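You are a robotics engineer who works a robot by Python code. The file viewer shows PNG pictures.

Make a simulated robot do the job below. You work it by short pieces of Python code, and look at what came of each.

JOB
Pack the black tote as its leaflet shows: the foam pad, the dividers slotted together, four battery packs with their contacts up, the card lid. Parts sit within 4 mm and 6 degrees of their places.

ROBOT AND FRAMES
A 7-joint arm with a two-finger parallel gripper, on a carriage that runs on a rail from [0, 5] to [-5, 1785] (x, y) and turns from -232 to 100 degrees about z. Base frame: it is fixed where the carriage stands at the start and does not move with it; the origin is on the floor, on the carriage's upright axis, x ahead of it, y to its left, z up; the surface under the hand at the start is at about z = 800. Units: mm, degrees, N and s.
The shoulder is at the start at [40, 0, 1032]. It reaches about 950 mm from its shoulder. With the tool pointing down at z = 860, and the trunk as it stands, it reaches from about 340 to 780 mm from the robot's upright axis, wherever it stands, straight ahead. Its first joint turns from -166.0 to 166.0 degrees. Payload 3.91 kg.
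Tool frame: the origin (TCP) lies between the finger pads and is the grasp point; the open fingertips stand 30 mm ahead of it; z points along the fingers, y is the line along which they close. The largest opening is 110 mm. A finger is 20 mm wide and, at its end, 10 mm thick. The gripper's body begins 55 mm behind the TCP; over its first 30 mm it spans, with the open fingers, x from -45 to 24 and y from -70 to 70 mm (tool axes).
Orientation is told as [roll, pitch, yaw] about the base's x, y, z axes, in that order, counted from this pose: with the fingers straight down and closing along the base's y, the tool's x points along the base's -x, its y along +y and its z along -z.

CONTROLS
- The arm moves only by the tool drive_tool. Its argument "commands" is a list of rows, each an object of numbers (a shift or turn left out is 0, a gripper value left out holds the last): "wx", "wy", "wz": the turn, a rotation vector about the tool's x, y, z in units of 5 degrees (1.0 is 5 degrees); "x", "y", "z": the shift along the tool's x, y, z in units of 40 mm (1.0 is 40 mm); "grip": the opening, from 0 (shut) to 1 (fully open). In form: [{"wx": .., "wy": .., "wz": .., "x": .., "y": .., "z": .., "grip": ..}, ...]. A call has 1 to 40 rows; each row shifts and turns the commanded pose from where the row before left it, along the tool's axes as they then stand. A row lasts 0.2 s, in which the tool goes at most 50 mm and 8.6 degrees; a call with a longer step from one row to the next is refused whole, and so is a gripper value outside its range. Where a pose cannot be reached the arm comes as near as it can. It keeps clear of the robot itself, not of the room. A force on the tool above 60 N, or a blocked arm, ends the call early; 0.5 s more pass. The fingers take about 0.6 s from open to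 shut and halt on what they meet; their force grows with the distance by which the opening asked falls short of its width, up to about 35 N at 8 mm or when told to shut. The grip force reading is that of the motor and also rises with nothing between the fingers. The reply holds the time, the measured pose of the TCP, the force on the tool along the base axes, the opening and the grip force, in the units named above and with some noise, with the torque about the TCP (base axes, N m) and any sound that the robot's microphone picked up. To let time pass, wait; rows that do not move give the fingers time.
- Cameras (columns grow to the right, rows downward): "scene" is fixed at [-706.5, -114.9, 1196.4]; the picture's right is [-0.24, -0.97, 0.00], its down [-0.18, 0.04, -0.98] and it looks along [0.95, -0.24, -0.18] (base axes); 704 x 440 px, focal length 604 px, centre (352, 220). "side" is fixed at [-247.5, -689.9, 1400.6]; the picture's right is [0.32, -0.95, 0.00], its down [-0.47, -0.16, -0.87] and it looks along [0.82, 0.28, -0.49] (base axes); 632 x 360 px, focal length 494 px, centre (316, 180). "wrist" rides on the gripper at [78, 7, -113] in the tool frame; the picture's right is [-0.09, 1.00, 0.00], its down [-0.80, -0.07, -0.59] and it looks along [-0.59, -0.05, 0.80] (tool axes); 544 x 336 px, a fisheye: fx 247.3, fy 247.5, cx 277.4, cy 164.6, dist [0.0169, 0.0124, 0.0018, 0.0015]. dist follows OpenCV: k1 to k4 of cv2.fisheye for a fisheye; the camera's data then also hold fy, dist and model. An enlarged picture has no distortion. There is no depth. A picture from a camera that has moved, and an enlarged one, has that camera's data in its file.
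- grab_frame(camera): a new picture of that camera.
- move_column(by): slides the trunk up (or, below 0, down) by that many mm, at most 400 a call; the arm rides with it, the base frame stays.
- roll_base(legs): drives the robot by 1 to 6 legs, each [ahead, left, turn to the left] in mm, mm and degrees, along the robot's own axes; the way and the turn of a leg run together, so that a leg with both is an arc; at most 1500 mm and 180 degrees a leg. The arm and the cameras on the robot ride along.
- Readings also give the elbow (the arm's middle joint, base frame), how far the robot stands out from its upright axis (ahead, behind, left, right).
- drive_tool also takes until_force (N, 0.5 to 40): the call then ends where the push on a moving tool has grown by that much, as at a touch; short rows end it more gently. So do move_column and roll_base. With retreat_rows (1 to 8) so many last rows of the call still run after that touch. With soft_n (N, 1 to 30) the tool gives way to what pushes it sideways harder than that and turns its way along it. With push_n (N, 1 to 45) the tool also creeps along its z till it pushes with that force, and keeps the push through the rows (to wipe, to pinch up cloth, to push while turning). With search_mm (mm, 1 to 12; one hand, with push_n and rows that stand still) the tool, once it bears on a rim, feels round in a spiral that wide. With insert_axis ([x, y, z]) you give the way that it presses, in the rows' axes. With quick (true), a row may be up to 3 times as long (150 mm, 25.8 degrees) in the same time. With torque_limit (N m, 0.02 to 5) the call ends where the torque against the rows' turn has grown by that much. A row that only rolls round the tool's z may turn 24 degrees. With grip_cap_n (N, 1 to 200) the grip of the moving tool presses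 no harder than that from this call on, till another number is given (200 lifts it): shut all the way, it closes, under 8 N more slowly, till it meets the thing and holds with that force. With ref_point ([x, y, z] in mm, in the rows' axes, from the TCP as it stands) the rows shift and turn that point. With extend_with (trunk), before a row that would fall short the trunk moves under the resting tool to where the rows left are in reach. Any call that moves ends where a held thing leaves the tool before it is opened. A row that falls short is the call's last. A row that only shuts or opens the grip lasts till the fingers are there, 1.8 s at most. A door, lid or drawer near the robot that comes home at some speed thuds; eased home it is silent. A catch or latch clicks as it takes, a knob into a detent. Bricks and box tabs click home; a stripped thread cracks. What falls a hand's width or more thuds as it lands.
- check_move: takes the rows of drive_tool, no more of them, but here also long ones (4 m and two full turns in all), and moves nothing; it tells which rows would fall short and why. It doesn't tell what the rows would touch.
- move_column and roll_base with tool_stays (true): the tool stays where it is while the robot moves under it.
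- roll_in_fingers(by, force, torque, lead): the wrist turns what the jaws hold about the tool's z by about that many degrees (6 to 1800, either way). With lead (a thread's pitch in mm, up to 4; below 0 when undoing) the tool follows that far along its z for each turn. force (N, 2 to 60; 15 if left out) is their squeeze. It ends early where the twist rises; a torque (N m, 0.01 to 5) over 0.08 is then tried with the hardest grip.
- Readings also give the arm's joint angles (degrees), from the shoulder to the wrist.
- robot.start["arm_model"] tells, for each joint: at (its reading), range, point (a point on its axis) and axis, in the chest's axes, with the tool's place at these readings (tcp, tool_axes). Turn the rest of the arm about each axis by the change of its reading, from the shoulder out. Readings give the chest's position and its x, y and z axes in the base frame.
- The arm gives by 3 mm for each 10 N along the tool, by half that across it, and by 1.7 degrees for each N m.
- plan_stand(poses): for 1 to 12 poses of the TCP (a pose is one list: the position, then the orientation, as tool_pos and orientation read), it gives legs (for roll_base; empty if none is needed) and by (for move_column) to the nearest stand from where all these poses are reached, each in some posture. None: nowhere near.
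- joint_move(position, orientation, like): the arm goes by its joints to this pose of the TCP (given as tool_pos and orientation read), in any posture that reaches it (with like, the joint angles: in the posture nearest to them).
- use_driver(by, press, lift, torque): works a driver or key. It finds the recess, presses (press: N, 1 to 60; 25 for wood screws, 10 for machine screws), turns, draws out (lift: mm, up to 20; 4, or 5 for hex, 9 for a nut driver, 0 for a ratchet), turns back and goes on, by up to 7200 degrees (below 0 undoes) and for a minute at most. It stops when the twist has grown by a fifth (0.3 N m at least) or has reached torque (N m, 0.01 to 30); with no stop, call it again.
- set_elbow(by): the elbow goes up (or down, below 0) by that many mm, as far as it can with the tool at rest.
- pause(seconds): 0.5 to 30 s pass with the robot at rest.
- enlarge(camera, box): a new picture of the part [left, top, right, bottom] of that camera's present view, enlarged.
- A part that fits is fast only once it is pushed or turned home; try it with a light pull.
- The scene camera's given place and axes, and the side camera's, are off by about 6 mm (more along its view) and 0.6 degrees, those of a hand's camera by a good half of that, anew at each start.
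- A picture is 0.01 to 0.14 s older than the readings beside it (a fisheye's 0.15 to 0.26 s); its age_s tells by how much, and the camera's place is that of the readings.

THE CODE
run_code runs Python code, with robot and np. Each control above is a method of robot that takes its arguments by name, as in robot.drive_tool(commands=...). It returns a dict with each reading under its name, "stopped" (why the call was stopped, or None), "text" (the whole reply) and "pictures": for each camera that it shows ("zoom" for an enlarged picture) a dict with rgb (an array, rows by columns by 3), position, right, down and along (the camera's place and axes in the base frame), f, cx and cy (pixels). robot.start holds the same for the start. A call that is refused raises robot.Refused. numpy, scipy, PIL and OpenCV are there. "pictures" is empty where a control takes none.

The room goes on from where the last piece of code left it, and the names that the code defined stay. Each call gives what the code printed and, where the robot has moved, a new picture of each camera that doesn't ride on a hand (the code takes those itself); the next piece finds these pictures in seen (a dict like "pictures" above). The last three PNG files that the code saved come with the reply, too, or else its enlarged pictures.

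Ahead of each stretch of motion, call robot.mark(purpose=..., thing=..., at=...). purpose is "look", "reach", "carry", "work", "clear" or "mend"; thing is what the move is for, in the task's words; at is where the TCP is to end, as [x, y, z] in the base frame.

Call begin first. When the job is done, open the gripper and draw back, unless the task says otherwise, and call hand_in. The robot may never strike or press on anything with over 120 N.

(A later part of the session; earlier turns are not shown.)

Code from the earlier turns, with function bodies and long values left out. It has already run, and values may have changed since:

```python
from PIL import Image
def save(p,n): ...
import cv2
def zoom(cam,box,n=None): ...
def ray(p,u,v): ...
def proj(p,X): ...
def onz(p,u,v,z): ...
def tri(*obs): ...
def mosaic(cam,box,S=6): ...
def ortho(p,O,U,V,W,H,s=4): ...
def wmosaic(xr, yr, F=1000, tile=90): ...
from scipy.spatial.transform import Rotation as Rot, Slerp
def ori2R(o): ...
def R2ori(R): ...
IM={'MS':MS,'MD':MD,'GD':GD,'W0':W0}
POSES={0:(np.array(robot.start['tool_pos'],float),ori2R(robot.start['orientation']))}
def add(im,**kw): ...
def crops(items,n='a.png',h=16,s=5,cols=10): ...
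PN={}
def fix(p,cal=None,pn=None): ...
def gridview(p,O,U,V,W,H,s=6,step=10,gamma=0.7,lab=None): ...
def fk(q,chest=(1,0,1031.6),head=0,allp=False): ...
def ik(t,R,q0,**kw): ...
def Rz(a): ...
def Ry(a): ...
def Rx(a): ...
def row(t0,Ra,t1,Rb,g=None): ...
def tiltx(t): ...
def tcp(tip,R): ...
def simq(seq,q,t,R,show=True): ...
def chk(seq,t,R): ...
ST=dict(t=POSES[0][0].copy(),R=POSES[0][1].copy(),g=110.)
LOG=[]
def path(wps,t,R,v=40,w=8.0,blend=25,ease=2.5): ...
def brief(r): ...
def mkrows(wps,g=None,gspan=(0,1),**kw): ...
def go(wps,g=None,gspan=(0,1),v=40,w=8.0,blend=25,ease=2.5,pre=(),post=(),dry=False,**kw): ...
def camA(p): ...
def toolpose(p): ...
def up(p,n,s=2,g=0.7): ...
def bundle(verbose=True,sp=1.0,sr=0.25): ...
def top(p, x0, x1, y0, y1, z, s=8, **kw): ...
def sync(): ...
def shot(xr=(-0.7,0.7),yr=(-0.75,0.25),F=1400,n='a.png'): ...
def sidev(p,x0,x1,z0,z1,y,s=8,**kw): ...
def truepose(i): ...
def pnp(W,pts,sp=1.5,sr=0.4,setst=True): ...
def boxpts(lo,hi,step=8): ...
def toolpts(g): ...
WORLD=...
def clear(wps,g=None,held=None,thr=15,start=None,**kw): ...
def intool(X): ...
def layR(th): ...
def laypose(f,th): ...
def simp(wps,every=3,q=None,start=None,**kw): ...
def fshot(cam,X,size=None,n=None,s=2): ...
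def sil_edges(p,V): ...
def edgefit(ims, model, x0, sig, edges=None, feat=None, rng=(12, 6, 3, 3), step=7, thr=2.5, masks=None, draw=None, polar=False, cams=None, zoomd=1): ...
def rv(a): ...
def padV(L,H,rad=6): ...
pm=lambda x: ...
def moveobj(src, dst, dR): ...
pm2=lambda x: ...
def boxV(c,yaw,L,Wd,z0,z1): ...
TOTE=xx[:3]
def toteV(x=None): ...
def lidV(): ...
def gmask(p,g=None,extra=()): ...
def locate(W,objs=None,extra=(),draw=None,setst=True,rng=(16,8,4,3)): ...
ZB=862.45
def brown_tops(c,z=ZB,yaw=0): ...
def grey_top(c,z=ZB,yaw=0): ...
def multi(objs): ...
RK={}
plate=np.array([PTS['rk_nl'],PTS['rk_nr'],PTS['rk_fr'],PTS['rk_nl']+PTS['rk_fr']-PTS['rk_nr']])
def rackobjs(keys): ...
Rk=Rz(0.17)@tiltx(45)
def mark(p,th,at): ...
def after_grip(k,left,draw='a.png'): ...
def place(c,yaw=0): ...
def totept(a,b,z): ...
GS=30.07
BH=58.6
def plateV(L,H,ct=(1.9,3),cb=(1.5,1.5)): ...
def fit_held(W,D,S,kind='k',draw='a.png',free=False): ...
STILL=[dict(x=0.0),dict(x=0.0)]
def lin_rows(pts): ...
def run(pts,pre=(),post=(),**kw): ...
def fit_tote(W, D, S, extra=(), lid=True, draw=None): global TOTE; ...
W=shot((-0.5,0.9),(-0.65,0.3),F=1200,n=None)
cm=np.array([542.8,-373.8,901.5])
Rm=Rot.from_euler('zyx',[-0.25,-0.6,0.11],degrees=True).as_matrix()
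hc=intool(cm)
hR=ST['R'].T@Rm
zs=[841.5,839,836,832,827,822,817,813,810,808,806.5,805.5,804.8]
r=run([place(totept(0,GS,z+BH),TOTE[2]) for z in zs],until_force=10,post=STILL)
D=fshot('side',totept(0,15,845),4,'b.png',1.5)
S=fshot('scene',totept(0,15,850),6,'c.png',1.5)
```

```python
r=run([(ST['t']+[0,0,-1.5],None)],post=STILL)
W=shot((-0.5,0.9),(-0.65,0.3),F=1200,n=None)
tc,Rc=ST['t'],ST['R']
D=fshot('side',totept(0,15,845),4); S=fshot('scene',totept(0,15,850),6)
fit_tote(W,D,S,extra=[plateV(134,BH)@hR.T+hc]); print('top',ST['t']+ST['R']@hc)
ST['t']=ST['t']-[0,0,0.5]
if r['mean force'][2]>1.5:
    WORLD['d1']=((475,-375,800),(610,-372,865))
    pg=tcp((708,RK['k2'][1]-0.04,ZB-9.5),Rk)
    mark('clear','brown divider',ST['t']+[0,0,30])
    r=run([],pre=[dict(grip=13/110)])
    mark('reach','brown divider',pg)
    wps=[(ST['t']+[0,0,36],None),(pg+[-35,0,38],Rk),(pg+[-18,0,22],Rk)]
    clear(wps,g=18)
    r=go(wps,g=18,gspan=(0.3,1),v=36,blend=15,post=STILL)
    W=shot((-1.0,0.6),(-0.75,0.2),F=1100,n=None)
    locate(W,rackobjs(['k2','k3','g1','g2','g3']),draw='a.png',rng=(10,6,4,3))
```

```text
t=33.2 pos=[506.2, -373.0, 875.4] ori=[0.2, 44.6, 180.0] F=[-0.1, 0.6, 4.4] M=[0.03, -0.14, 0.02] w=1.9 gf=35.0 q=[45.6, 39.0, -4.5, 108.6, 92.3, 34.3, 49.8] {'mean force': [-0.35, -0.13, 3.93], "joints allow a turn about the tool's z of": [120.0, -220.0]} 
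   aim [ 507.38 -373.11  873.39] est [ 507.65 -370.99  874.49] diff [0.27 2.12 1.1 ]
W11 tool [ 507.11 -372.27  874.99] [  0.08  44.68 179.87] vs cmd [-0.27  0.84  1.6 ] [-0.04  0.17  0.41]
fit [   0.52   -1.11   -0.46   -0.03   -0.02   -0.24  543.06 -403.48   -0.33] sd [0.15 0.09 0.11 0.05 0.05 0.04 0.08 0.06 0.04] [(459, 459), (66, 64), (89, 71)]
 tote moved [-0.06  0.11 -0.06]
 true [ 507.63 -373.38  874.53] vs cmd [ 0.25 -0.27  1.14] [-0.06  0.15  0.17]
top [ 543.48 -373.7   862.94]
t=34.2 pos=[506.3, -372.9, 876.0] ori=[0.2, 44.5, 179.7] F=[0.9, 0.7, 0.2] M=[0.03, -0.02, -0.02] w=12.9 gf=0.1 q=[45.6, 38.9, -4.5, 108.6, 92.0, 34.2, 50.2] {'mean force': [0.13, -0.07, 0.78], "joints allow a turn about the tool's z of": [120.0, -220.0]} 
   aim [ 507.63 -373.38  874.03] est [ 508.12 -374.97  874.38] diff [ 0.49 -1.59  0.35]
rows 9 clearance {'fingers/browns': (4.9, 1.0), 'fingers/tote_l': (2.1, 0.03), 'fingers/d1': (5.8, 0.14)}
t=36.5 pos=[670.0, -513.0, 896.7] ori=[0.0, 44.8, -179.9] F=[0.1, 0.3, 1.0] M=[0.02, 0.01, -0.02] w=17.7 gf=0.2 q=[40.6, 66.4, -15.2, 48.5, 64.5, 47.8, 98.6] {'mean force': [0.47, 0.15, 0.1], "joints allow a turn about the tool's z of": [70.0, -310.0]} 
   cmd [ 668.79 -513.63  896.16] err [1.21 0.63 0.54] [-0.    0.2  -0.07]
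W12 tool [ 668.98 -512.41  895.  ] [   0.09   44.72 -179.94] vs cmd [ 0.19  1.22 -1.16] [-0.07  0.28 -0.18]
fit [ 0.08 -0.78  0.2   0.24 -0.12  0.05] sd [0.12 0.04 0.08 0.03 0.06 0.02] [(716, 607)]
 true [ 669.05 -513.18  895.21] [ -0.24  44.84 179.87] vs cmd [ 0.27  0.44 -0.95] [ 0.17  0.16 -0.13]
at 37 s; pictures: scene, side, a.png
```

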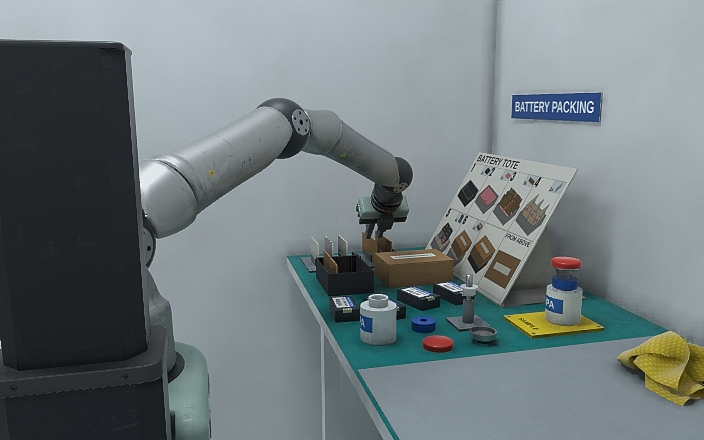

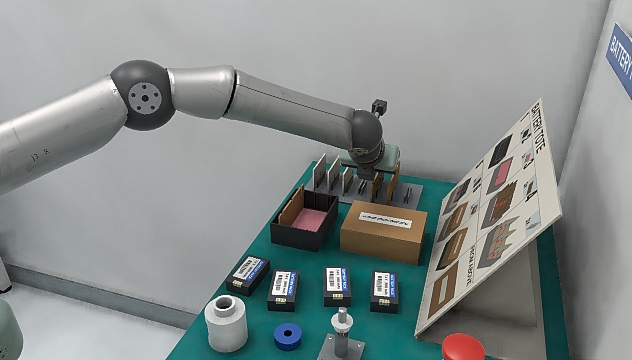

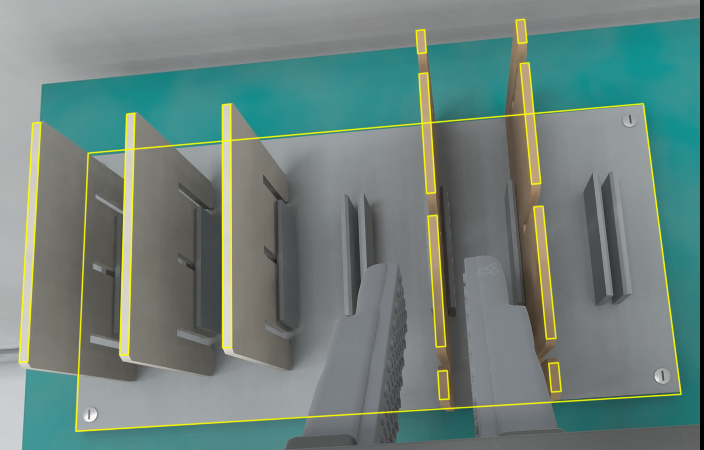

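```python
r=go([(pg,Rk)],v=15,ease=2,post=[dict(x=0.0),dict(grip=0.0)])
hc,hR=after_grip('k2',['k3','g1','g2','g3'],draw=None)
ZP=804.8
HB=boxpts((-67,-1.5,-BH),(67,1.5,0),3)@hR.T+hc
hov=place(totept(0,0,852+BH),TOTE[2]); fin=place(totept(0,0,ZP+BH),TOTE[2]); t0=ST['t']
wps=[(t0+[0,0,30],None),(t0+[-20,0,70],None),(hov[0]+[12,-8,20],hov[1]),hov]
clear(wps,g=3,held=HB,blend=15)
assert 1<r['gripper_width']<3.5
mark('carry','brown divider',fin[0])
r=go(wps,v=32,blend=15,post=STILL)
def hover_measure(b,kind='k',a=0):
    global W,D,S
    W=shot((-0.7,0.9),(-0.65,0.3),F=1200,n=None)
    D=fshot('side',totept(a/2,b/2,865),4); S=fshot('scene',totept(a/2,b/2,865),6)
    fit_tote(W,D,S,extra=[plateV(134 if kind=='k' else 90,BH)@hR.T+hc])
    print('by hand: top',ST['t']+ST['R']@hc,Rot.from_matrix(ST['R']@hR).as_euler('zyx',degrees=True)[::-1])
    fit_held(None,D,S,kind,draw=None)
    return fit_held(W,D,S,kind)
c,Rn=hover_measure(0); print('goal',totept(0,0,0),TOTE[2])
```

```text
t=38.0 pos=[687.4, -514.4, 872.8] ori=[0.0, 44.7, -179.4] F=[0.0, -0.4, -0.7] M=[-0.02, 0.02, -0.02] w=1.9 gf=34.7 q=[40.5, 71.7, -15.6, 41.0, 63.6, 48.5, 101.7] {'mean force': [0.21, 0.5, 0.39], "joints allow a turn about the tool's z of": [70.0, -290.0]} 
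   cmd [ 686.79 -513.63  874.16] err [ 0.61 -0.77 -1.36] [-0.    0.3   0.43]
W13 tool [ 686.75 -512.82  873.23] [   0.04   44.78 -179.47] vs cmd [-0.03  0.81 -0.93] [-0.03  0.22  0.33]
fit [ 1.34 -1.18  0.3   0.28 -0.21 -0.12] sd [0.13 0.04 0.05 0.02 0.06 0.03] [(529, 483)]
 true [ 688.1  -514.    873.53] [  -0.35   44.99 -179.87] vs cmd [ 1.31 -0.37 -0.64] [0.25 0.01 0.21]
fit [ 723.42 -514.02  862.81    0.17] sd [0.1  0.04 0.1  0.07] [(166, 165)]
in tool [17.4   0.3  32.55] x axis [40.53  0.21 40.51] up [ 40.51  -0.25 -40.53]
rows 9 clearance {'fingers/browns': (-14.0, 0.03), 'held/table': (8.8, 0.03), 'held/browns': (-31.9, 0.11), 'held/greys': (10.5, 0.64), 'held/tote_n': (5.0, 1.0), 'held/tote_f': (4.9, 1.0)}
t=40.7 pos=[506.3, -402.3, 920.2] ori=[0.5, 45.1, -180.0] F=[-1.0, -0.6, 0.2] M=[-0.04, -0.01, 0.01] w=1.9 gf=34.7 q=[45.5, 36.1, -7.6, 104.3, 82.4, 37.6, 60.8] {'mean force': [-0.26, 0.38, -0.38], "joints allow a turn about the tool's z of": [110.0, -350.0]} 
   cmd [ 507.74 -403.16  921.32] err [-1.44  0.86 -1.12] [-0.6  -0.11 -0.24]
W14 tool [ 505.87 -402.48  919.75] [  0.41  45.12 179.96] vs cmd [-1.87  0.67 -1.57] [-0.54 -0.14 -0.21]
fit [   0.33    0.7    -0.23    0.06    0.03   -0.15  543.16 -403.52   -0.34] sd [0.1  0.09 0.09 0.03 0.04 0.02 0.08 0.05 0.04] [(566, 566), (54, 54), (64, 49)]
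 tote moved [ 0.09 -0.03 -0.02]
 true [ 506.2  -401.78  919.52] vs cmd [-1.55  1.37 -1.8 ] [-0.48 -0.11 -0.37]
by hand: top [ 541.53 -402.43  908.87] [-0.48 -0.11 -0.7 ]
fit [ 540.12 -401.94  909.57    0.09   -0.18    0.51  133.9    58.6 ] sd [0.43 0.2  0.19 0.24 0.27 0.07 0.05 0.05] [(41, 41), (77, 77)]
 top [ 540.12 -401.94  909.57] bottom [ 540.43 -402.34  850.97] euler [-0.39 -0.3  -0.19]
fit [ 541.09 -402.29  909.55    0.39    0.01    0.35  133.91   58.6 ] sd [0.16 0.03 0.18 0.12 0.17 0.05 0.05 0.05] [(174, 174), (41, 36), (77, 77)]
 top [ 541.09 -402.29  909.55] bottom [ 541.19 -402.38  850.95] euler [-0.08 -0.1  -0.35]
goal [ 543.16 -403.52    0.  ] -0.34383295561250726
at 41 s; pictures: scene, side, a.png
```

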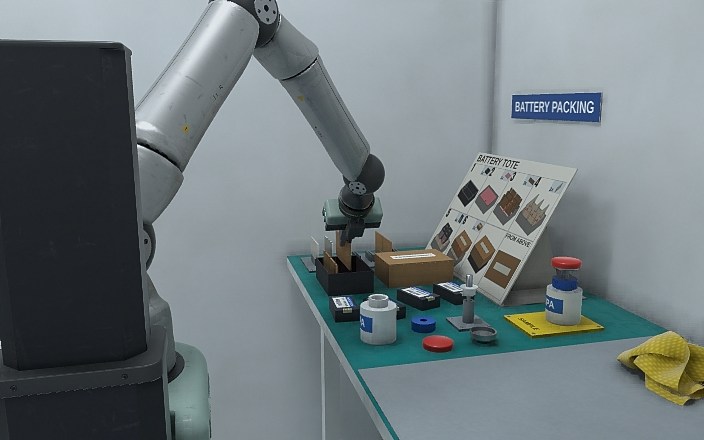

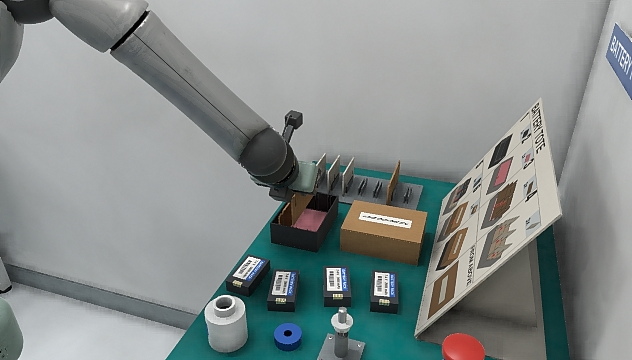

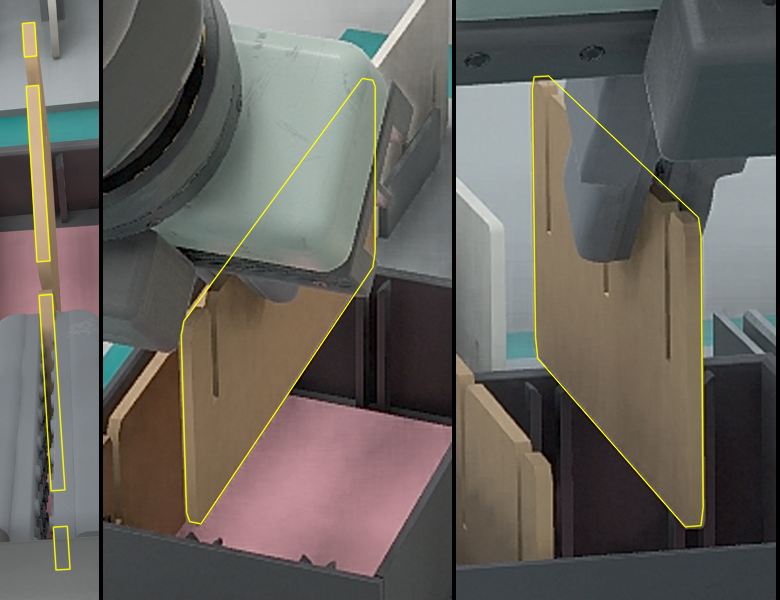

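```python
hc=intool(c+[0.35,0,0]); hR=ST['R'].T@rv([-0.1,0,0])@Rn
zs=[850,848.5,846.5,844.5,842,839,835,830,825,820,815,811,808,806,804.6,803.6]
r=run([place(totept(0,0,z+BH),TOTE[2]) for z in zs],until_force=10,post=STILL)
print('top',ST['t']+ST['R']@hc)
W=shot((-0.7,0.9),(-0.65,0.3),F=1200,n=None)
D=fshot('side',totept(0,0,845),4); S=fshot('scene',totept(0,0,850),6)
fit_tote(W,D,S,extra=[plateV(134,BH)@hR.T+hc]); print('top',ST['t']+ST['R']@hc)
```

```text
t=44.5 pos=[507.3, -403.4, 875.8] ori=[0.3, 44.9, 179.9] F=[0.9, -0.4, 3.3] M=[-0.08, -0.18, 0.07] w=1.9 gf=34.3 q=[46.7, 41.2, -5.9, 103.8, 87.9, 36.4, 53.9] {'mean force': [-0.42, -0.08, 5.0], "joints allow a turn about the tool's z of": [110.0, -350.0]} 
   aim [ 507.93 -403.05  872.23] est [ 507.09 -402.74  874.91] diff [-0.84  0.3   2.68]
top [ 543.16 -403.52  862.2 ]
W15 tool [ 506.77 -403.44  875.14] [  0.22  44.83 179.87] vs cmd [-1.16 -0.4   2.91] [-0.11  0.17  0.2 ]
fit [   1.13    0.35   -0.29    0.03   -0.03   -0.16  543.04 -403.52   -0.34] sd [0.1  0.07 0.07 0.03 0.04 0.03 0.07 0.05 0.04] [(545, 545), (60, 60), (86, 85)]
 tote moved [-0.12 -0.01 -0.  ]
 true [ 507.89 -403.09  874.85] vs cmd [-0.04 -0.04  2.62] [-0.08  0.14  0.04]
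top [ 543.09 -403.55  864.73]
at 45 s; pictures: scene, side, 400_zoom.png, 401_zoom.png, 402_zoom.png
```

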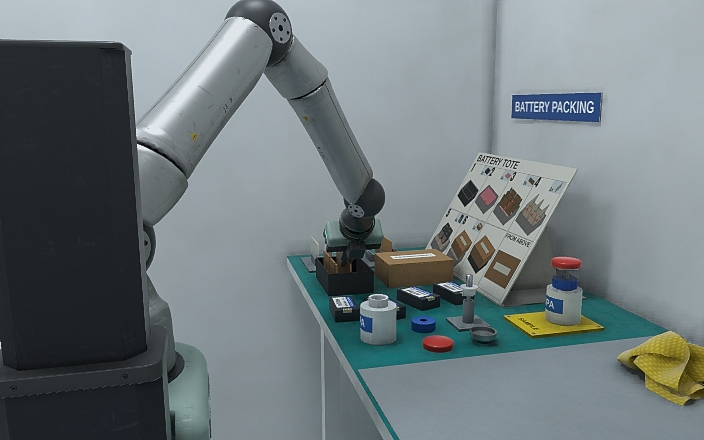

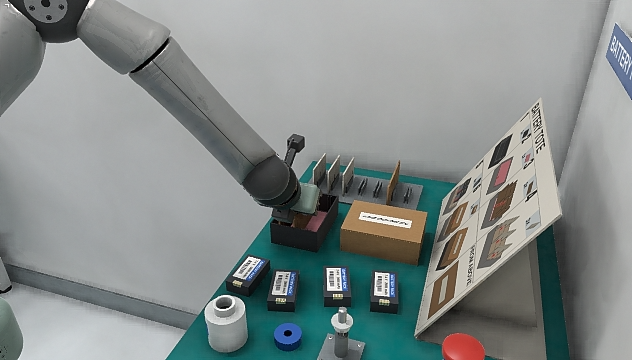

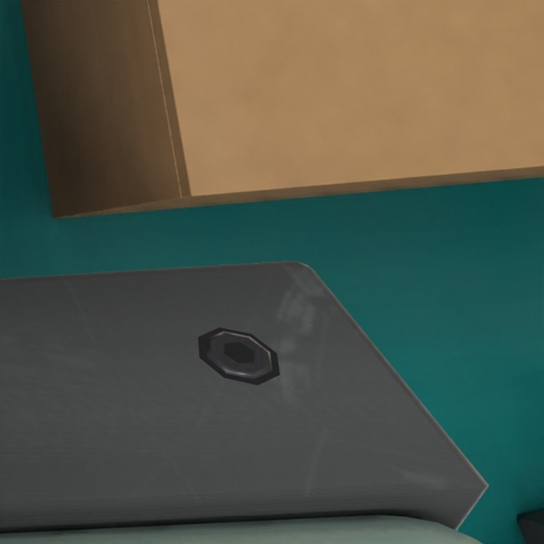

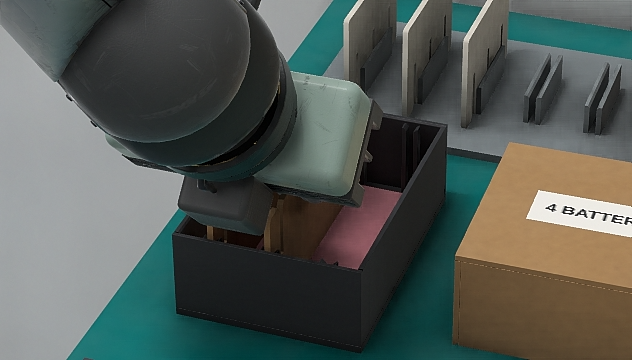

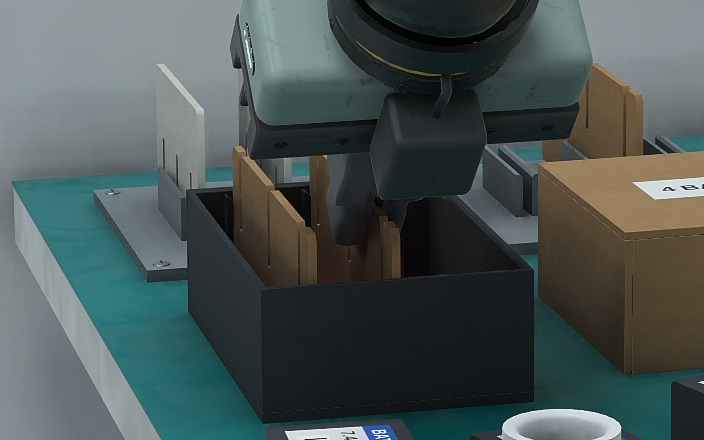

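```python
ST['t']=ST['t']-[0,0,1.8]
WORLD['d2']=((475,-405,800),(610,-402,865)); WORLD['browns']=((655,-550,800),(790,-547,863))
Rk=Rz(0.15)@tiltx(50); pg=tcp((701,RK['k3'][1]-0.3,ZB-8.5),Rk)
print('wrist dist',np.linalg.norm(pg-205*Rk[:,2]-[41,0,1031.6]))
mark('clear','brown divider',ST['t']+[0,0,30])
r=run([],pre=[dict(grip=14/110)])
mark('reach','brown divider',pg)
wps=[(ST['t']+[0,0,36],None),(pg+[-32,0,36],Rk),(pg,Rk)]
clear(wps,g=18,blend=15)
r=go(wps,g=18,gspan=(0.3,1),v=34,blend=15,ease=3,post=STILL)
W=shot((-1.2,0.5),(-0.75,0.2),F=1100,n=None)
locate(W,rackobjs(['k3','g1','g2','g3']),rng=(10,6,4,3),draw='b.png')
off=ST['t']+30*ST['R'][:,2]-[701,RK['k3'][1],ZB-8.5]; print('tip off',off)
assert abs(off[1])<1.0
r=run([],pre=[dict(grip=0.0)])
hc,hR=after_grip('k3',['g2','g3'],draw=None)
HB=boxpts((-67,-1.5,-BH),(67,1.5,0),3)@hR.T+hc
hov=place(totept(1.3,-GS,852.5+BH),TOTE[2]); fin=place(totept(0,-GS,ZP+BH),TOTE[2]); t0=ST['t']
wps=[(t0+[0,0,30],None),(t0+[-18,0,66],None),(hov[0]+[12,-10,20],hov[1]),hov]
del WORLD['browns']; clear(wps,g=3,held=HB,blend=15)
assert 1<r['gripper_width']<3.5
mark('carry','brown divider',fin[0])
r=go(wps,v=32,blend=15,post=STILL)
c,Rn=hover_measure(-GS); print('goal',totept(0,-GS,0),TOTE[2])
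```

```text
wrist dist 729.9547455062867
t=45.1 pos=[506.4, -402.9, 872.6] ori=[0.2, 44.9, 179.8] F=[0.3, -0.1, 0.1] M=[0.02, 0.02, 0.0] w=13.8 gf=0.0 q=[46.8, 41.4, -5.8, 103.9, 88.2, 36.3, 53.5] {'mean force': [-0.54, 0.0, 2.06], "joints allow a turn about the tool's z of": [110.0, -350.0]} 
   aim [ 507.89 -403.09  873.05] est [ 508.18 -402.39  871.31] diff [ 0.29  0.7  -1.74]
rows 9 clearance {'fingers/browns': (7.1, 1.0), 'fingers/d1': (4.1, 0.03), 'fingers/d2': (5.8, 0.14)}
t=47.9 pos=[677.7, -548.4, 874.5] ori=[-0.4, 50.0, -179.8] F=[0.0, 0.7, 0.2] M=[0.0, 0.01, -0.03] w=17.9 gf=0.3 q=[45.1, 76.8, -14.1, 32.2, 67.2, 50.8, 99.5] {'mean force': [0.29, -0.07, -0.14], "joints allow a turn about the tool's z of": [70.0, -280.0]} 
   cmd [ 678.02 -548.9   873.23] err [-0.32  0.5   1.27] [0.26 0.   0.36]
W16 tool [ 677.73 -548.43  873.69] [  -0.48   50.11 -179.88] vs cmd [-0.29  0.48  0.46] [ 0.31 -0.11  0.34]
fit [ 1.78 -0.64  0.13  0.1  -0.15 -0.14] sd [0.13 0.04 0.06 0.02 0.05 0.04] [(612, 538)]
 true [ 679.51 -549.07  873.82] [ -0.63  50.26 179.86] vs cmd [ 1.49 -0.17  0.59] [ 0.41 -0.26  0.2 ]
tip off [ 1.58 -0.25  0.69]
t=48.5 pos=[677.6, -548.6, 874.7] ori=[-0.3, 50.1, -179.8] F=[0.1, 0.3, 0.6] M=[0.0, 0.02, -0.01] w=2.1 gf=34.7 q=[45.1, 76.8, -14.0, 32.3, 67.2, 50.8, 99.4] {'mean force': [0.25, -0.39, -0.11], "joints allow a turn about the tool's z of": [70.0, -280.0]} 
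   aim [ 679.51 -549.07  873.82] est [ 679.45 -549.23  874.06] diff [-0.06 -0.16  0.23]
W17 tool [ 677.66 -548.58  873.93] [  -0.46   50.17 -179.89] vs cmd [-1.85  0.49  0.11] [-0.11  0.09  0.11]
fit [ 1.53 -0.75  0.09  0.19 -0.16 -0.19] sd [0.2  0.19 0.08 0.1  0.09 0.06] [(257, 252)]
 true [ 679.2  -549.33  874.02] [ -0.75  50.33 179.7 ] vs cmd [-0.31 -0.26  0.2 ] [ 0.07 -0.07 -0.08]
fit [ 723.14 -549.29  862.84    0.25] sd [0.12 0.04 0.1  0.06] [(162, 160)]
in tool [19.44  0.27 40.96] x axis [36.57  0.02 44.11] up [ 44.11  -0.48 -36.57]
rows 9 clearance {'held/table': (8.8, 0.03), 'held/tote_n': (5.8, 1.0), 'held/tote_f': (5.4, 1.0), 'held/tote_r': (14.7, 1.0)}
t=51.2 pos=[499.2, -433.3, 921.7] ori=[0.0, 50.1, -179.9] F=[-0.2, -0.6, 0.7] M=[0.01, 0.0, 0.01] w=2.1 gf=34.9 q=[50.6, 39.0, -6.1, 101.2, 85.6, 42.5, 55.9] {'mean force': [-0.04, 0.33, -0.05], "joints allow a turn about the tool's z of": [110.0, -230.0]} 
   cmd [ 500.22 -433.18  922.28] err [-1.02 -0.12 -0.58] [-0.48  0.24  0.43]
W18 tool [ 499.35 -432.58  921.68] [  -0.05   50.15 -179.9 ] vs cmd [-0.86  0.6  -0.6 ] [-0.44  0.19  0.47]
fit [   0.47    0.32   -0.01    0.1     0.02   -0.25  543.09 -403.55   -0.36] sd [0.09 0.09 0.11 0.03 0.04 0.02 0.09 0.06 0.05] [(558, 554), (49, 49), (59, 57)]
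 tote moved [ 0.05 -0.03 -0.02]
 true [ 499.82 -432.26  921.67] vs cmd [-0.39  0.92 -0.61] [-0.35  0.21  0.22]
by hand: top [ 543.73 -432.58  910.34] [-0.35  0.21 -0.13]
fit [ 542.58 -432.18  910.12    0.37   -0.2     0.31  133.9    58.6 ] sd [0.51 0.25 0.19 0.29 0.26 0.08 0.05 0.05] [(32, 32), (75, 71)]
 top [ 542.58 -432.18  910.12] bottom [ 542.58 -432.17  851.52] euler [0.02 0.   0.18]
fit [ 543.84 -432.45  910.15    0.57   -0.1     0.12  133.9    58.6 ] sd [0.17 0.03 0.18 0.13 0.15 0.05 0.05 0.05] [(178, 176), (32, 32), (74, 68)]
 top [ 543.84 -432.45  910.15] bottom [ 543.74 -432.22  851.55] euler [ 0.22  0.1  -0.01]
goal [ 542.9  -433.62    0.  ] -0.36086821002530145
at 51 s; pictures: scene, side, b.png, a.png
```

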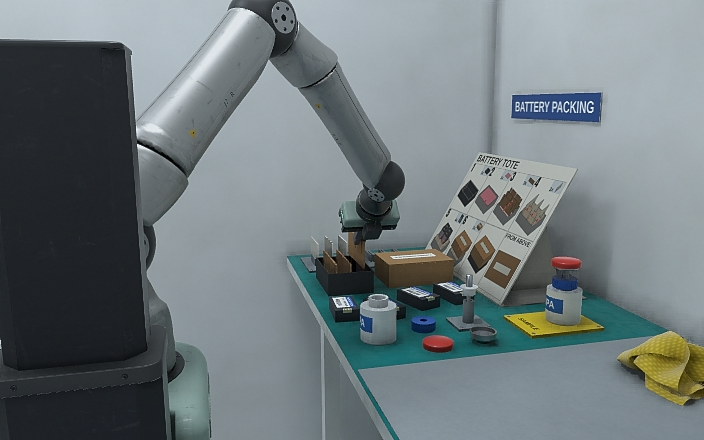

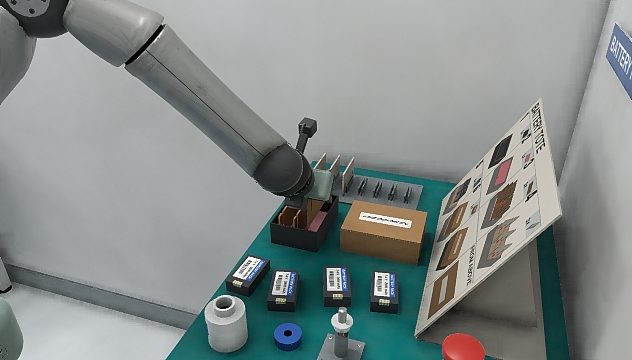

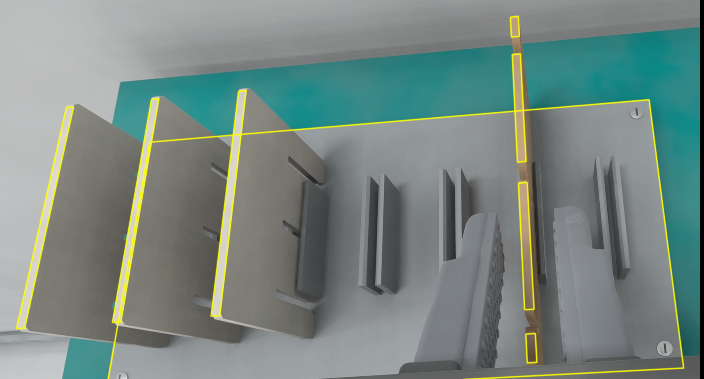

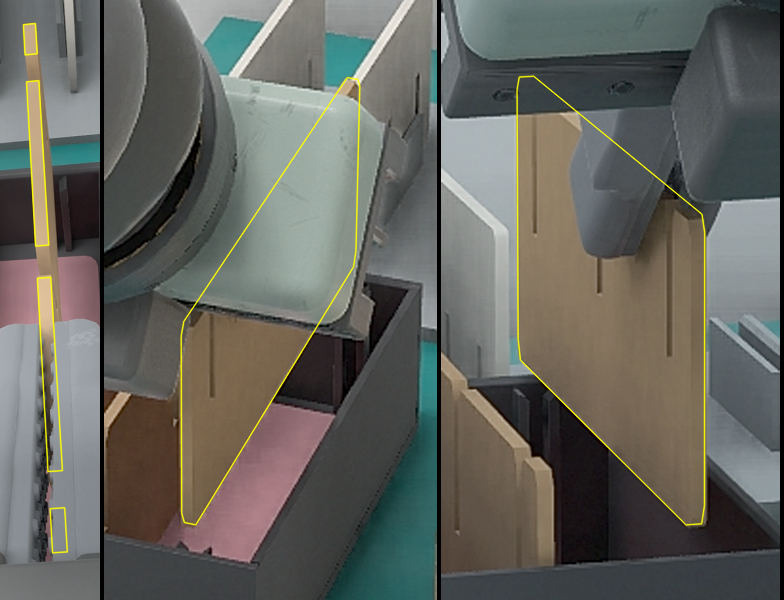

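```python
hc=intool(c+[0.1,0,0]); hR=ST['R'].T@rv([-0.1,0,0])@Rn
zs=[850,848.5,846.5,844.5,842,839,835,830,825,820,815,811,808,806,804.8,803.9]
r=run([place(totept(0,-GS,z+BH),TOTE[2]) for z in zs],until_force=10,post=STILL)
print('top',ST['t']+ST['R']@hc)
W=shot((-0.7,0.9),(-0.65,0.3),F=1200,n=None)
D=fshot('side',totept(0,0,845),4); S=fshot('scene',totept(0,0,850),6)
fit_tote(W,D,S,extra=[plateV(134,BH)@hR.T+hc]); print('top',ST['t']+ST['R']@hc)
up(W,'a.png',0.55)
```

```text
t=55.0 pos=[498.0, -434.9, 876.0] ori=[0.0, 50.3, 179.7] F=[-3.4, 0.3, 6.7] M=[0.01, 0.28, 0.01] w=2.1 gf=34.9 q=[51.8, 43.9, -4.6, 101.3, 91.5, 41.5, 48.3] {'mean force': [-0.37, 0.1, 2.28], "joints allow a turn about the tool's z of": [120.0, -220.0]} 
   aim [ 498.77 -433.13  873.95] est [ 499.11 -434.45  874.8 ] diff [ 0.34 -1.31  0.86]
top [ 542.9  -433.62  862.5 ]
W19 tool [ 498.64 -434.77  874.81] [  0.02  50.2  179.71] vs cmd [-0.13 -1.63  0.87] [-0.01  0.03  0.15]
fit [   0.07    1.43    0.75    0.13    0.08   -0.25  545.87 -403.58   -0.47] sd [0.07 0.06 0.07 0.03 0.03 0.02 0.09 0.05 0.05] [(595, 573), (36, 19), (40, 28)]
 tote moved [ 2.78 -0.03 -0.11]
 true [ 498.71 -433.34  875.56] vs cmd [-0.06 -0.2   1.62] [ 0.12  0.11 -0.09]
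top [ 542.83 -433.87  864.03]
at 55 s; pictures: scene, side, a.png
```

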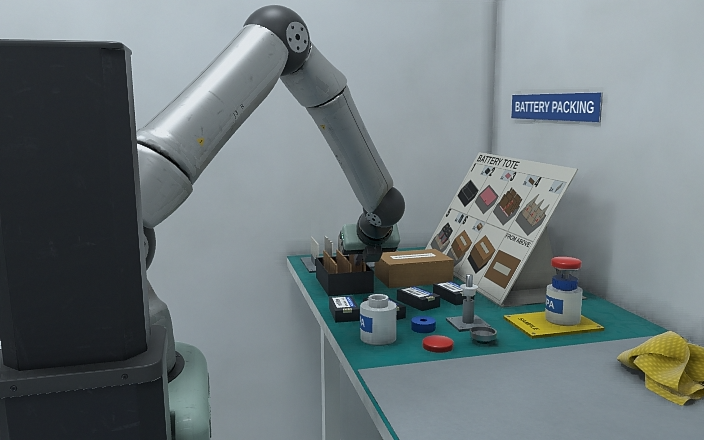

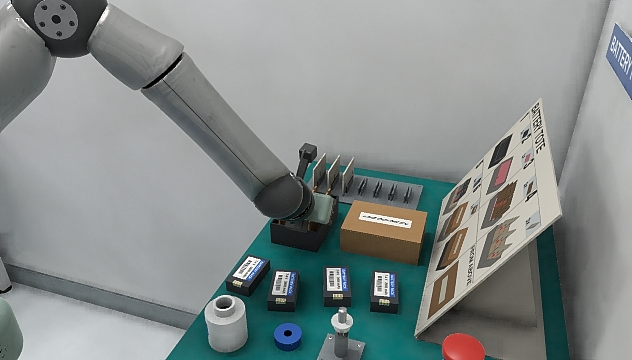

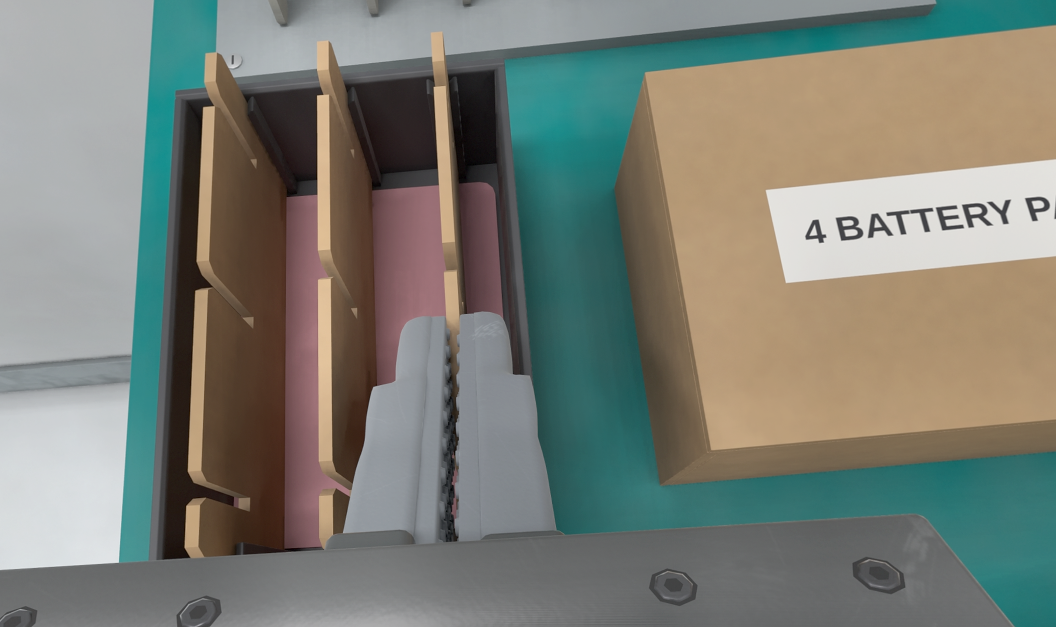

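```python
TOTE=np.array([543.09,-403.55,-0.36])
BR=[]
for b in (GS,0,-GS):
    p=totept(0,b,863.8)
    BR.append(edgefit([W],lambda x:np.vstack(brown_tops(x[:2],x[2],x[3])),[*p,TOTE[2]],[1,1,1,.5],edges=multi(brown_tops((0,0))),rng=(8,4,2),step=5,masks=[gmask(W)]))
ST['t']=ST['t']-[0,0,1.0]
WORLD['d3']=((475,-435,800),(610,-432,865))
def greygrip(k,t,h=8):
    x=RK[k]; R=Rz(x[3])@tiltx(t); a=np.radians(t)
    return tcp(x[:3]+Rz(x[3])@[-15+(h+10*np.sin(a))*np.tan(a)/2,0,-h],R),R
BIAS=np.array([1.3,-0.5,0.3])
pg,Rg=greygrip('g1',10.5); print('wrist dist',np.linalg.norm(pg-205*Rg[:,2]-[41,0,1031.6]))
wps=[(ST['t']+[0,0,36],None),(pg+[-16,0,36],Rg),(pg-BIAS,Rg)]
clear(wps,g=18,blend=15); go(wps,dry=True)
mark('clear','brown divider',ST['t']+[0,0,30])
r=run([],pre=[dict(grip=13/110)])
mark('reach','grey divider',pg)
r=go(wps,g=18,gspan=(0.3,1),v=34,blend=15,ease=3,post=STILL)
W=shot((-0.5,1.1),(-0.75,0.2),F=1100,n=None)
locate(W,rackobjs(['g1','g2','g3'])+[lidV()],rng=(10,6,4,3),draw='b.png')
print('tip off',ST['t']+30*ST['R'][:,2]-(pg+30*Rg[:,2]))
up(W,'a.png',0.55)
```

```text
fit [ 543.98 -373.65  863.83   -0.36] sd [0.12 0.09 0.18 0.03] [(311, 305)]
fit [ 544.   -403.63  863.71   -0.47] sd [0.11 0.05 0.17 0.03] [(308, 305)]
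fit [ 542.78 -433.83  863.89   -0.47] sd [0.3  0.04 0.36 0.06] [(178, 173)]
wrist dist 729.7875477969945
rows 9 clearance {'fingers/greys': (-10.9, 1.0), 'fingers/tote_r': (4.2, 0.03), 'fingers/d2': (4.7, 0.03), 'fingers/d3': (7.2, 0.14)}
9 every row is in reach
t=56.0 pos=[497.9, -434.8, 875.9] ori=[-0.1, 50.3, 179.6] F=[1.0, -0.2, -1.0] M=[0.01, 0.02, 0.0] w=12.8 gf=0.0 q=[51.8, 43.8, -4.6, 101.4, 91.4, 41.5, 48.3] {'mean force': [-0.3, -0.19, 0.5], "joints allow a turn about the tool's z of": [120.0, -220.0]} 
   aim [ 498.71 -433.34  874.56] est [ 498.66 -433.17  874.45] diff [-0.06  0.17 -0.11]
t=58.7 pos=[701.6, -373.6, 883.2] ori=[0.2, 10.6, -179.7] F=[-1.4, 0.7, 0.0] M=[-0.01, -0.01, -0.04] w=17.7 gf=0.1 q=[22.0, 71.2, -31.8, 35.1, 37.8, 70.5, 137.6] {'mean force': [0.16, 0.34, -0.17], "joints allow a turn about the tool's z of": [30.0, -320.0]} 
   cmd [ 701.81 -372.68  883.38] err [-0.21 -0.92 -0.18] [-0.2 -0.1 -0. ]
W20 tool [ 700.84 -373.09  881.54] [   0.17   10.67 -179.59] vs cmd [-0.97 -0.4  -1.85] [-0.17 -0.17  0.12]
fit [ 0.83  0.32  0.75 -0.47 -0.24  0.05] sd [0.13 0.03 0.08 0.05 0.07 0.03] [(581, 500)]
 true [ 701.67 -372.77  882.29] [   0.65   10.91 -179.45] vs cmd [-0.14 -0.08 -1.09] [-0.64 -0.42  0.17]
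tip off [-1.22  0.11 -1.35]
at 59 s; pictures: scene, side, b.png, a.png
```

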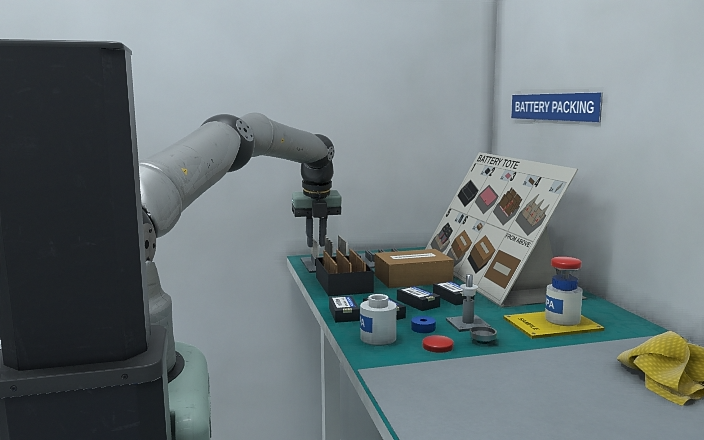

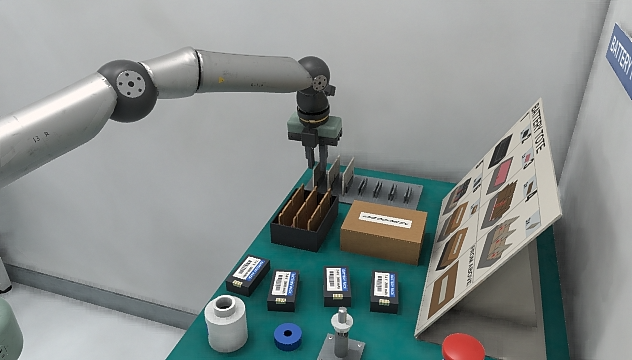

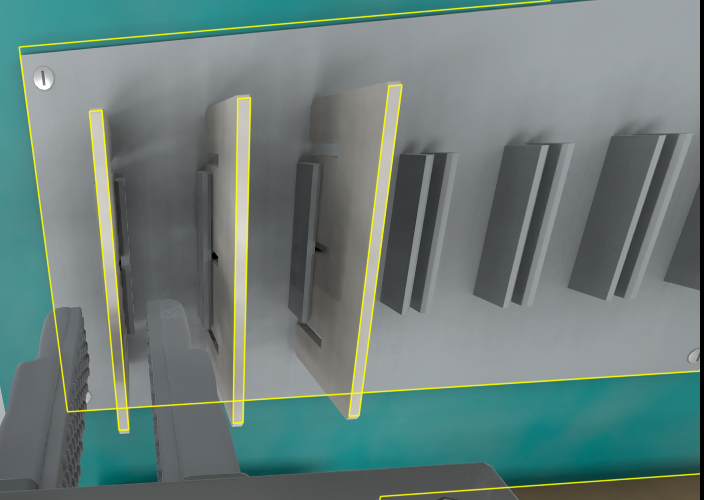

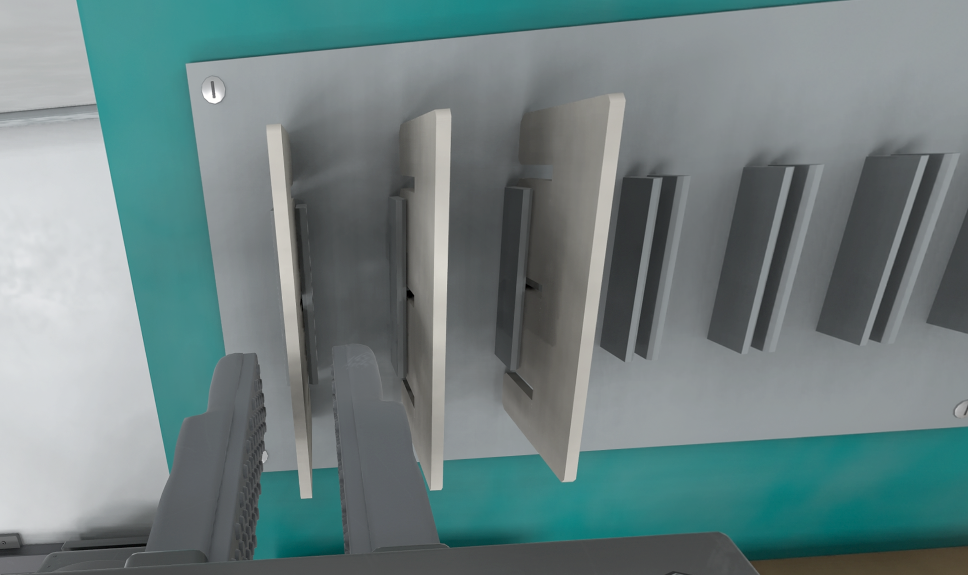

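```python
D=fshot('side',totept(0,0,840),5,'b.png',1.5); S=fshot('scene',totept(0,0,845),6)
edgefit([D,S],toteV,TOTE,[2,2,1],rng=(4,3))
for b in (GS,0,-GS):
    p=totept(0,b,863.8)
    edgefit([D,S],lambda x:np.vstack(brown_tops(x[:2],x[2],x[3])),[*p,TOTE[2]],[1,1,1,.5],edges=multi(brown_tops((0,0))),rng=(3,2),step=3)
r=run([(pg+[0,0,-0.5],Rg)],post=[dict(x=0.0),dict(grip=0.0)])
W=shot((-0.5,1.1),(-0.75,0.2),F=1100,n=None)
locate(W,rackobjs(['g2','g3']),rng=(8,6,4,3))
x=edgefit([W],lambda x:np.vstack(grey_top(x[:2],x[2],x[3])),RK['g1'],[1,1,.1,.5],edges=multi(grey_top((0,0))),rng=(8,4,2),step=4,masks=[gmask(W)])
hc=intool(x[:3]); hR=ST['R'].T@Rz(x[3]); print(hc,hR*57.3)
HG=boxpts((-45,-1.5,-BH),(45,1.5,0),3)@hR.T+hc
hov=place(totept(52.5,0,869+BH),TOTE[2]+90); fin=place(totept(52,0,ZP+BH),TOTE[2]+90); t0=ST['t']
mid=place((655,-392,884+BH),45)
wps=[(t0+[0,0,28],None),(t0+[-14,0,72],None),mid,(hov[0]+[3,0,12],hov[1]),hov]
WORLD['greys']=((677,-445,800),(768,-406.7,863))
clear(wps,g=3,held=HG,blend=12); simp(wps); go(wps,dry=True)
clear([fin],g=3,start=hov)
```

```text
fit [ 542.68 -403.58   -0.21] sd [0.17 0.07 0.08] [(119, 114), (132, 124)]
fit [ 543.12 -373.67  864.34   -0.16] sd [0.39 0.07 0.09 0.1 ] [(119, 119), (70, 70)]
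fit [ 543.04 -403.64  864.31   -0.29] sd [0.36 0.07 0.09 0.1 ] [(121, 121), (69, 68)]
fit [ 542.18 -433.78  864.23   -0.39] sd [0.34 0.06 0.09 0.1 ] [(122, 122), (74, 73)]
t=60.0 pos=[702.4, -373.8, 884.5] ori=[-0.4, 10.0, -180.0] F=[-0.7, 0.8, 1.5] M=[-0.02, 0.01, -0.03] w=1.8 gf=35.1 q=[22.8, 72.5, -31.9, 31.8, 37.6, 72.7, 139.1] {'mean force': [0.26, 0.23, 0.1], "joints allow a turn about the tool's z of": [30.0, -320.0]} 
   aim [ 703.11 -373.18  883.18] est [ 703.47 -372.53  883.71] diff [0.36 0.65 0.52]
W21 tool [ 702.64 -372.85  882.95] [  -0.44   10.02 -179.93] vs cmd [-0.47  0.33 -0.23] [ 0.43  0.48 -0.11]
fit [ 3.56  0.1   1.56 -0.56  0.7  -0.43] sd [0.22 0.04 0.08 0.05 0.12 0.03] [(495, 403)]
 true [ 706.2  -372.75  884.51] [  0.13   9.32 179.74] vs cmd [3.08 0.43 1.33] [-0.12  1.18 -0.55]
fit [ 722.67 -372.96  862.19   -0.04] sd [1.   0.04 0.1  0.09] [(176, 176)]
[12.64  0.08 24.69] [[ 56.54  -0.22   9.28]
 [ -0.24 -57.3    0.12]
 [  9.28  -0.16 -56.54]]
rows 15 clearance {'held/table': (8.4, 0.02), 'held/d1': (4.0, 1.0), 'held/d2': (4.0, 1.0), 'held/d3': (4.0, 1.0)}
  2 [ 23.  67. -33.  32.  36.  79. 137.] 0.0
  5 [ 26.  65. -29.  34.  35.  81. 110.] 0.0
  8 [ 30.  65. -25.  33.  32.  86.  85.] 0.0
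  11 [ 32.  65. -23.  33.  29.  89.  61.] 0.0
  14 [ 33.  64. -22.  37.  26.  88.  44.] 0.0
 max step [1. 3. 1. 5. 1. 3. 9.] travel [ 11.  10.  12.  17.  11.  20. 100.]
15 every row is in reach
rows 4 clearance {'fingers/tote_f': (7.9, 1.0), 'fingers/d2': (0.5, 1.0), 'fingers/d3': (4.8, 1.0)}
at 60 s; pictures: scene, side, b.png
```

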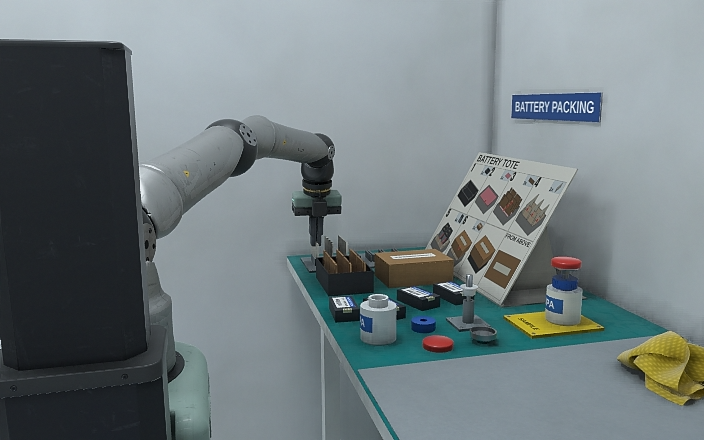

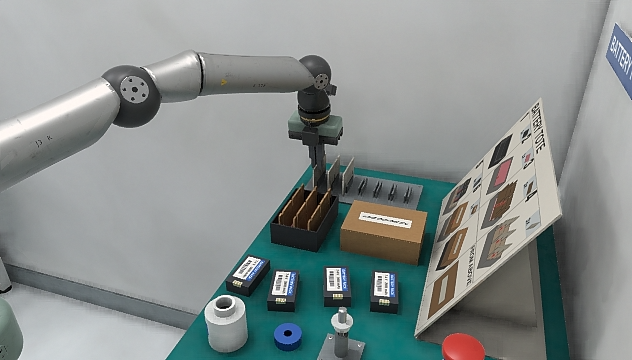

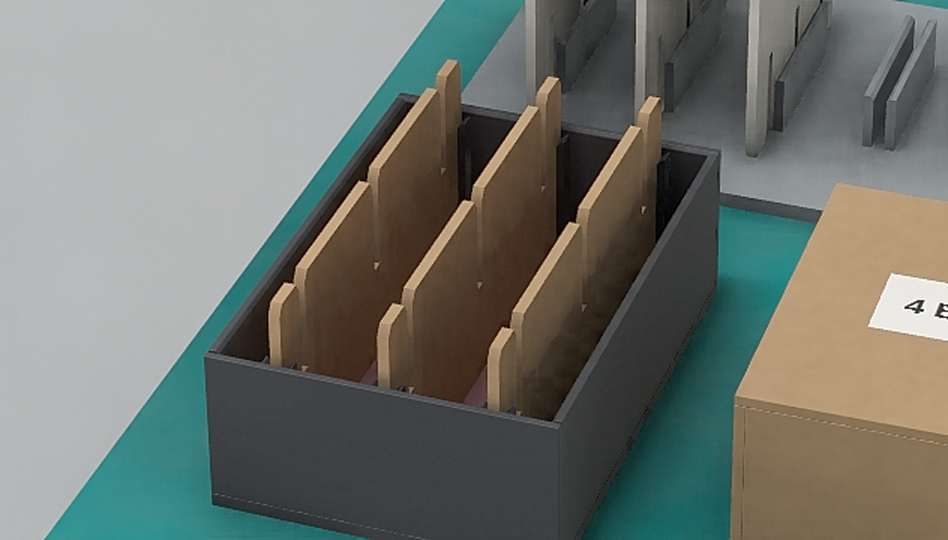

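```python
ST['t'],ST['R']=LOG[-1]['t'],LOG[-1]['R']
def locate2(W,objs,step=5,rng=(8,5,3,2),extra=(),sp=1.0,sr=0.25,draw=None):
    i=W['pose']; t,R=POSES[i]; e0=np.concatenate([ST['t']-t,np.degrees(Rot.from_matrix(ST['R']@R.T).as_rotvec())])*[.7,.7,.7,.5,.5,.5]
    V=np.vstack(objs+[plate]); m=multi(objs); n=len(V)
    PN[i]=edgefit([W],lambda x:V,e0,[sp]*3+[sr]*3,edges=lambda p,V,j:m(p,V,j)+[(n-4,n-3),(n-1,n-4)],rng=rng,masks=[gmask(W,extra=extra)],cams=lambda e:[fix(W,pn={i:e})],draw=draw,thr=4,step=step)
    t,R=truepose(i); print(' true',t,R2ori(R),'vs cmd',t-ST['t'],np.degrees(Rot.from_matrix(R@ST['R'].T).as_rotvec())); ST['t'],ST['R']=t,R
def gtops(keys): return [grey_top(RK[k][:2],RK[k][2],RK[k][3])[0] for k in keys]
locate2(W,gtops(['g2','g3']))
x=edgefit([W],lambda x:np.vstack(grey_top(x[:2],x[2],x[3])),RK['g1'],[1,1,.1,.5],edges=multi(grey_top((0,0))),rng=(8,4,2),step=4,masks=[gmask(W)])
hc=intool(x[:3]); hR=ST['R'].T@Rz(x[3]); print(hc)
HG=boxpts((-45,-1.5,-BH),(45,1.5,0),3)@hR.T+hc
hov=place(totept(52.5,0,870+BH),TOTE[2]+90); fin=place(totept(52,0,ZP+BH),TOTE[2]+90); t0=ST['t']
mid=place((655,-392,884+BH),45)
wps=[(t0+[0,0,28],None),(t0+[-14,0,72],None),mid,(hov[0]+[3,0,12],hov[1]),hov]
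clear([fin],g=3,start=hov)
mark('carry','grey divider',fin[0])
r=go(wps,v=32,blend=12,post=STILL)
W=shot((-0.9,0.9),(-0.7,0.3),F=1100,n=None); up(W,'a.png',0.7)
D=fshot('side',totept(30,0,875),4.5,'b.png',1.5); S=fshot('scene',totept(30,0,880),6,'c.png',1.5)
```

```text
fit [ 0.81 -0.19  0.92 -0.46  0.   -0.18] sd [0.23 0.03 0.08 0.04 0.09 0.03] [(850, 842)]
 true [ 703.45 -373.04  883.87] [  0.02  10.02 179.97] vs cmd [0.34 0.14 0.69] [-0.03  0.48 -0.3 ]
fit [ 722.87 -373.14  862.19    0.22] sd [0.07 0.04 0.1  0.08] [(196, 196)]
[15.35  0.08 24.73]
rows 4 clearance {'fingers/tote_f': (7.2, 1.0), 'fingers/d2': (3.1, 1.0), 'fingers/d3': (2.0, 1.0)}
t=63.7 pos=[593.9, -424.5, 950.3] ori=[0.0, 10.4, -90.1] F=[-0.4, -0.3, 0.1] M=[0.02, 0.01, 0.01] w=1.8 gf=34.9 q=[34.5, 65.6, -19.5, 32.5, 25.1, 91.0, 45.0] {'mean force': [0.64, 0.08, -0.33], "joints allow a turn about the tool's z of": [130.0, -230.0]} 
   cmd [ 595.3  -423.3   950.28] err [-1.4  -1.2   0.02] [0.38 0.02 0.51]
W22 tool [ 595.02 -425.05  950.41] [ -0.15  10.33 -90.25] vs cmd [-0.28 -1.75  0.13] [0.31 0.17 0.39]
at 64 s; pictures: scene, side, a.png, b.png, c.png
```

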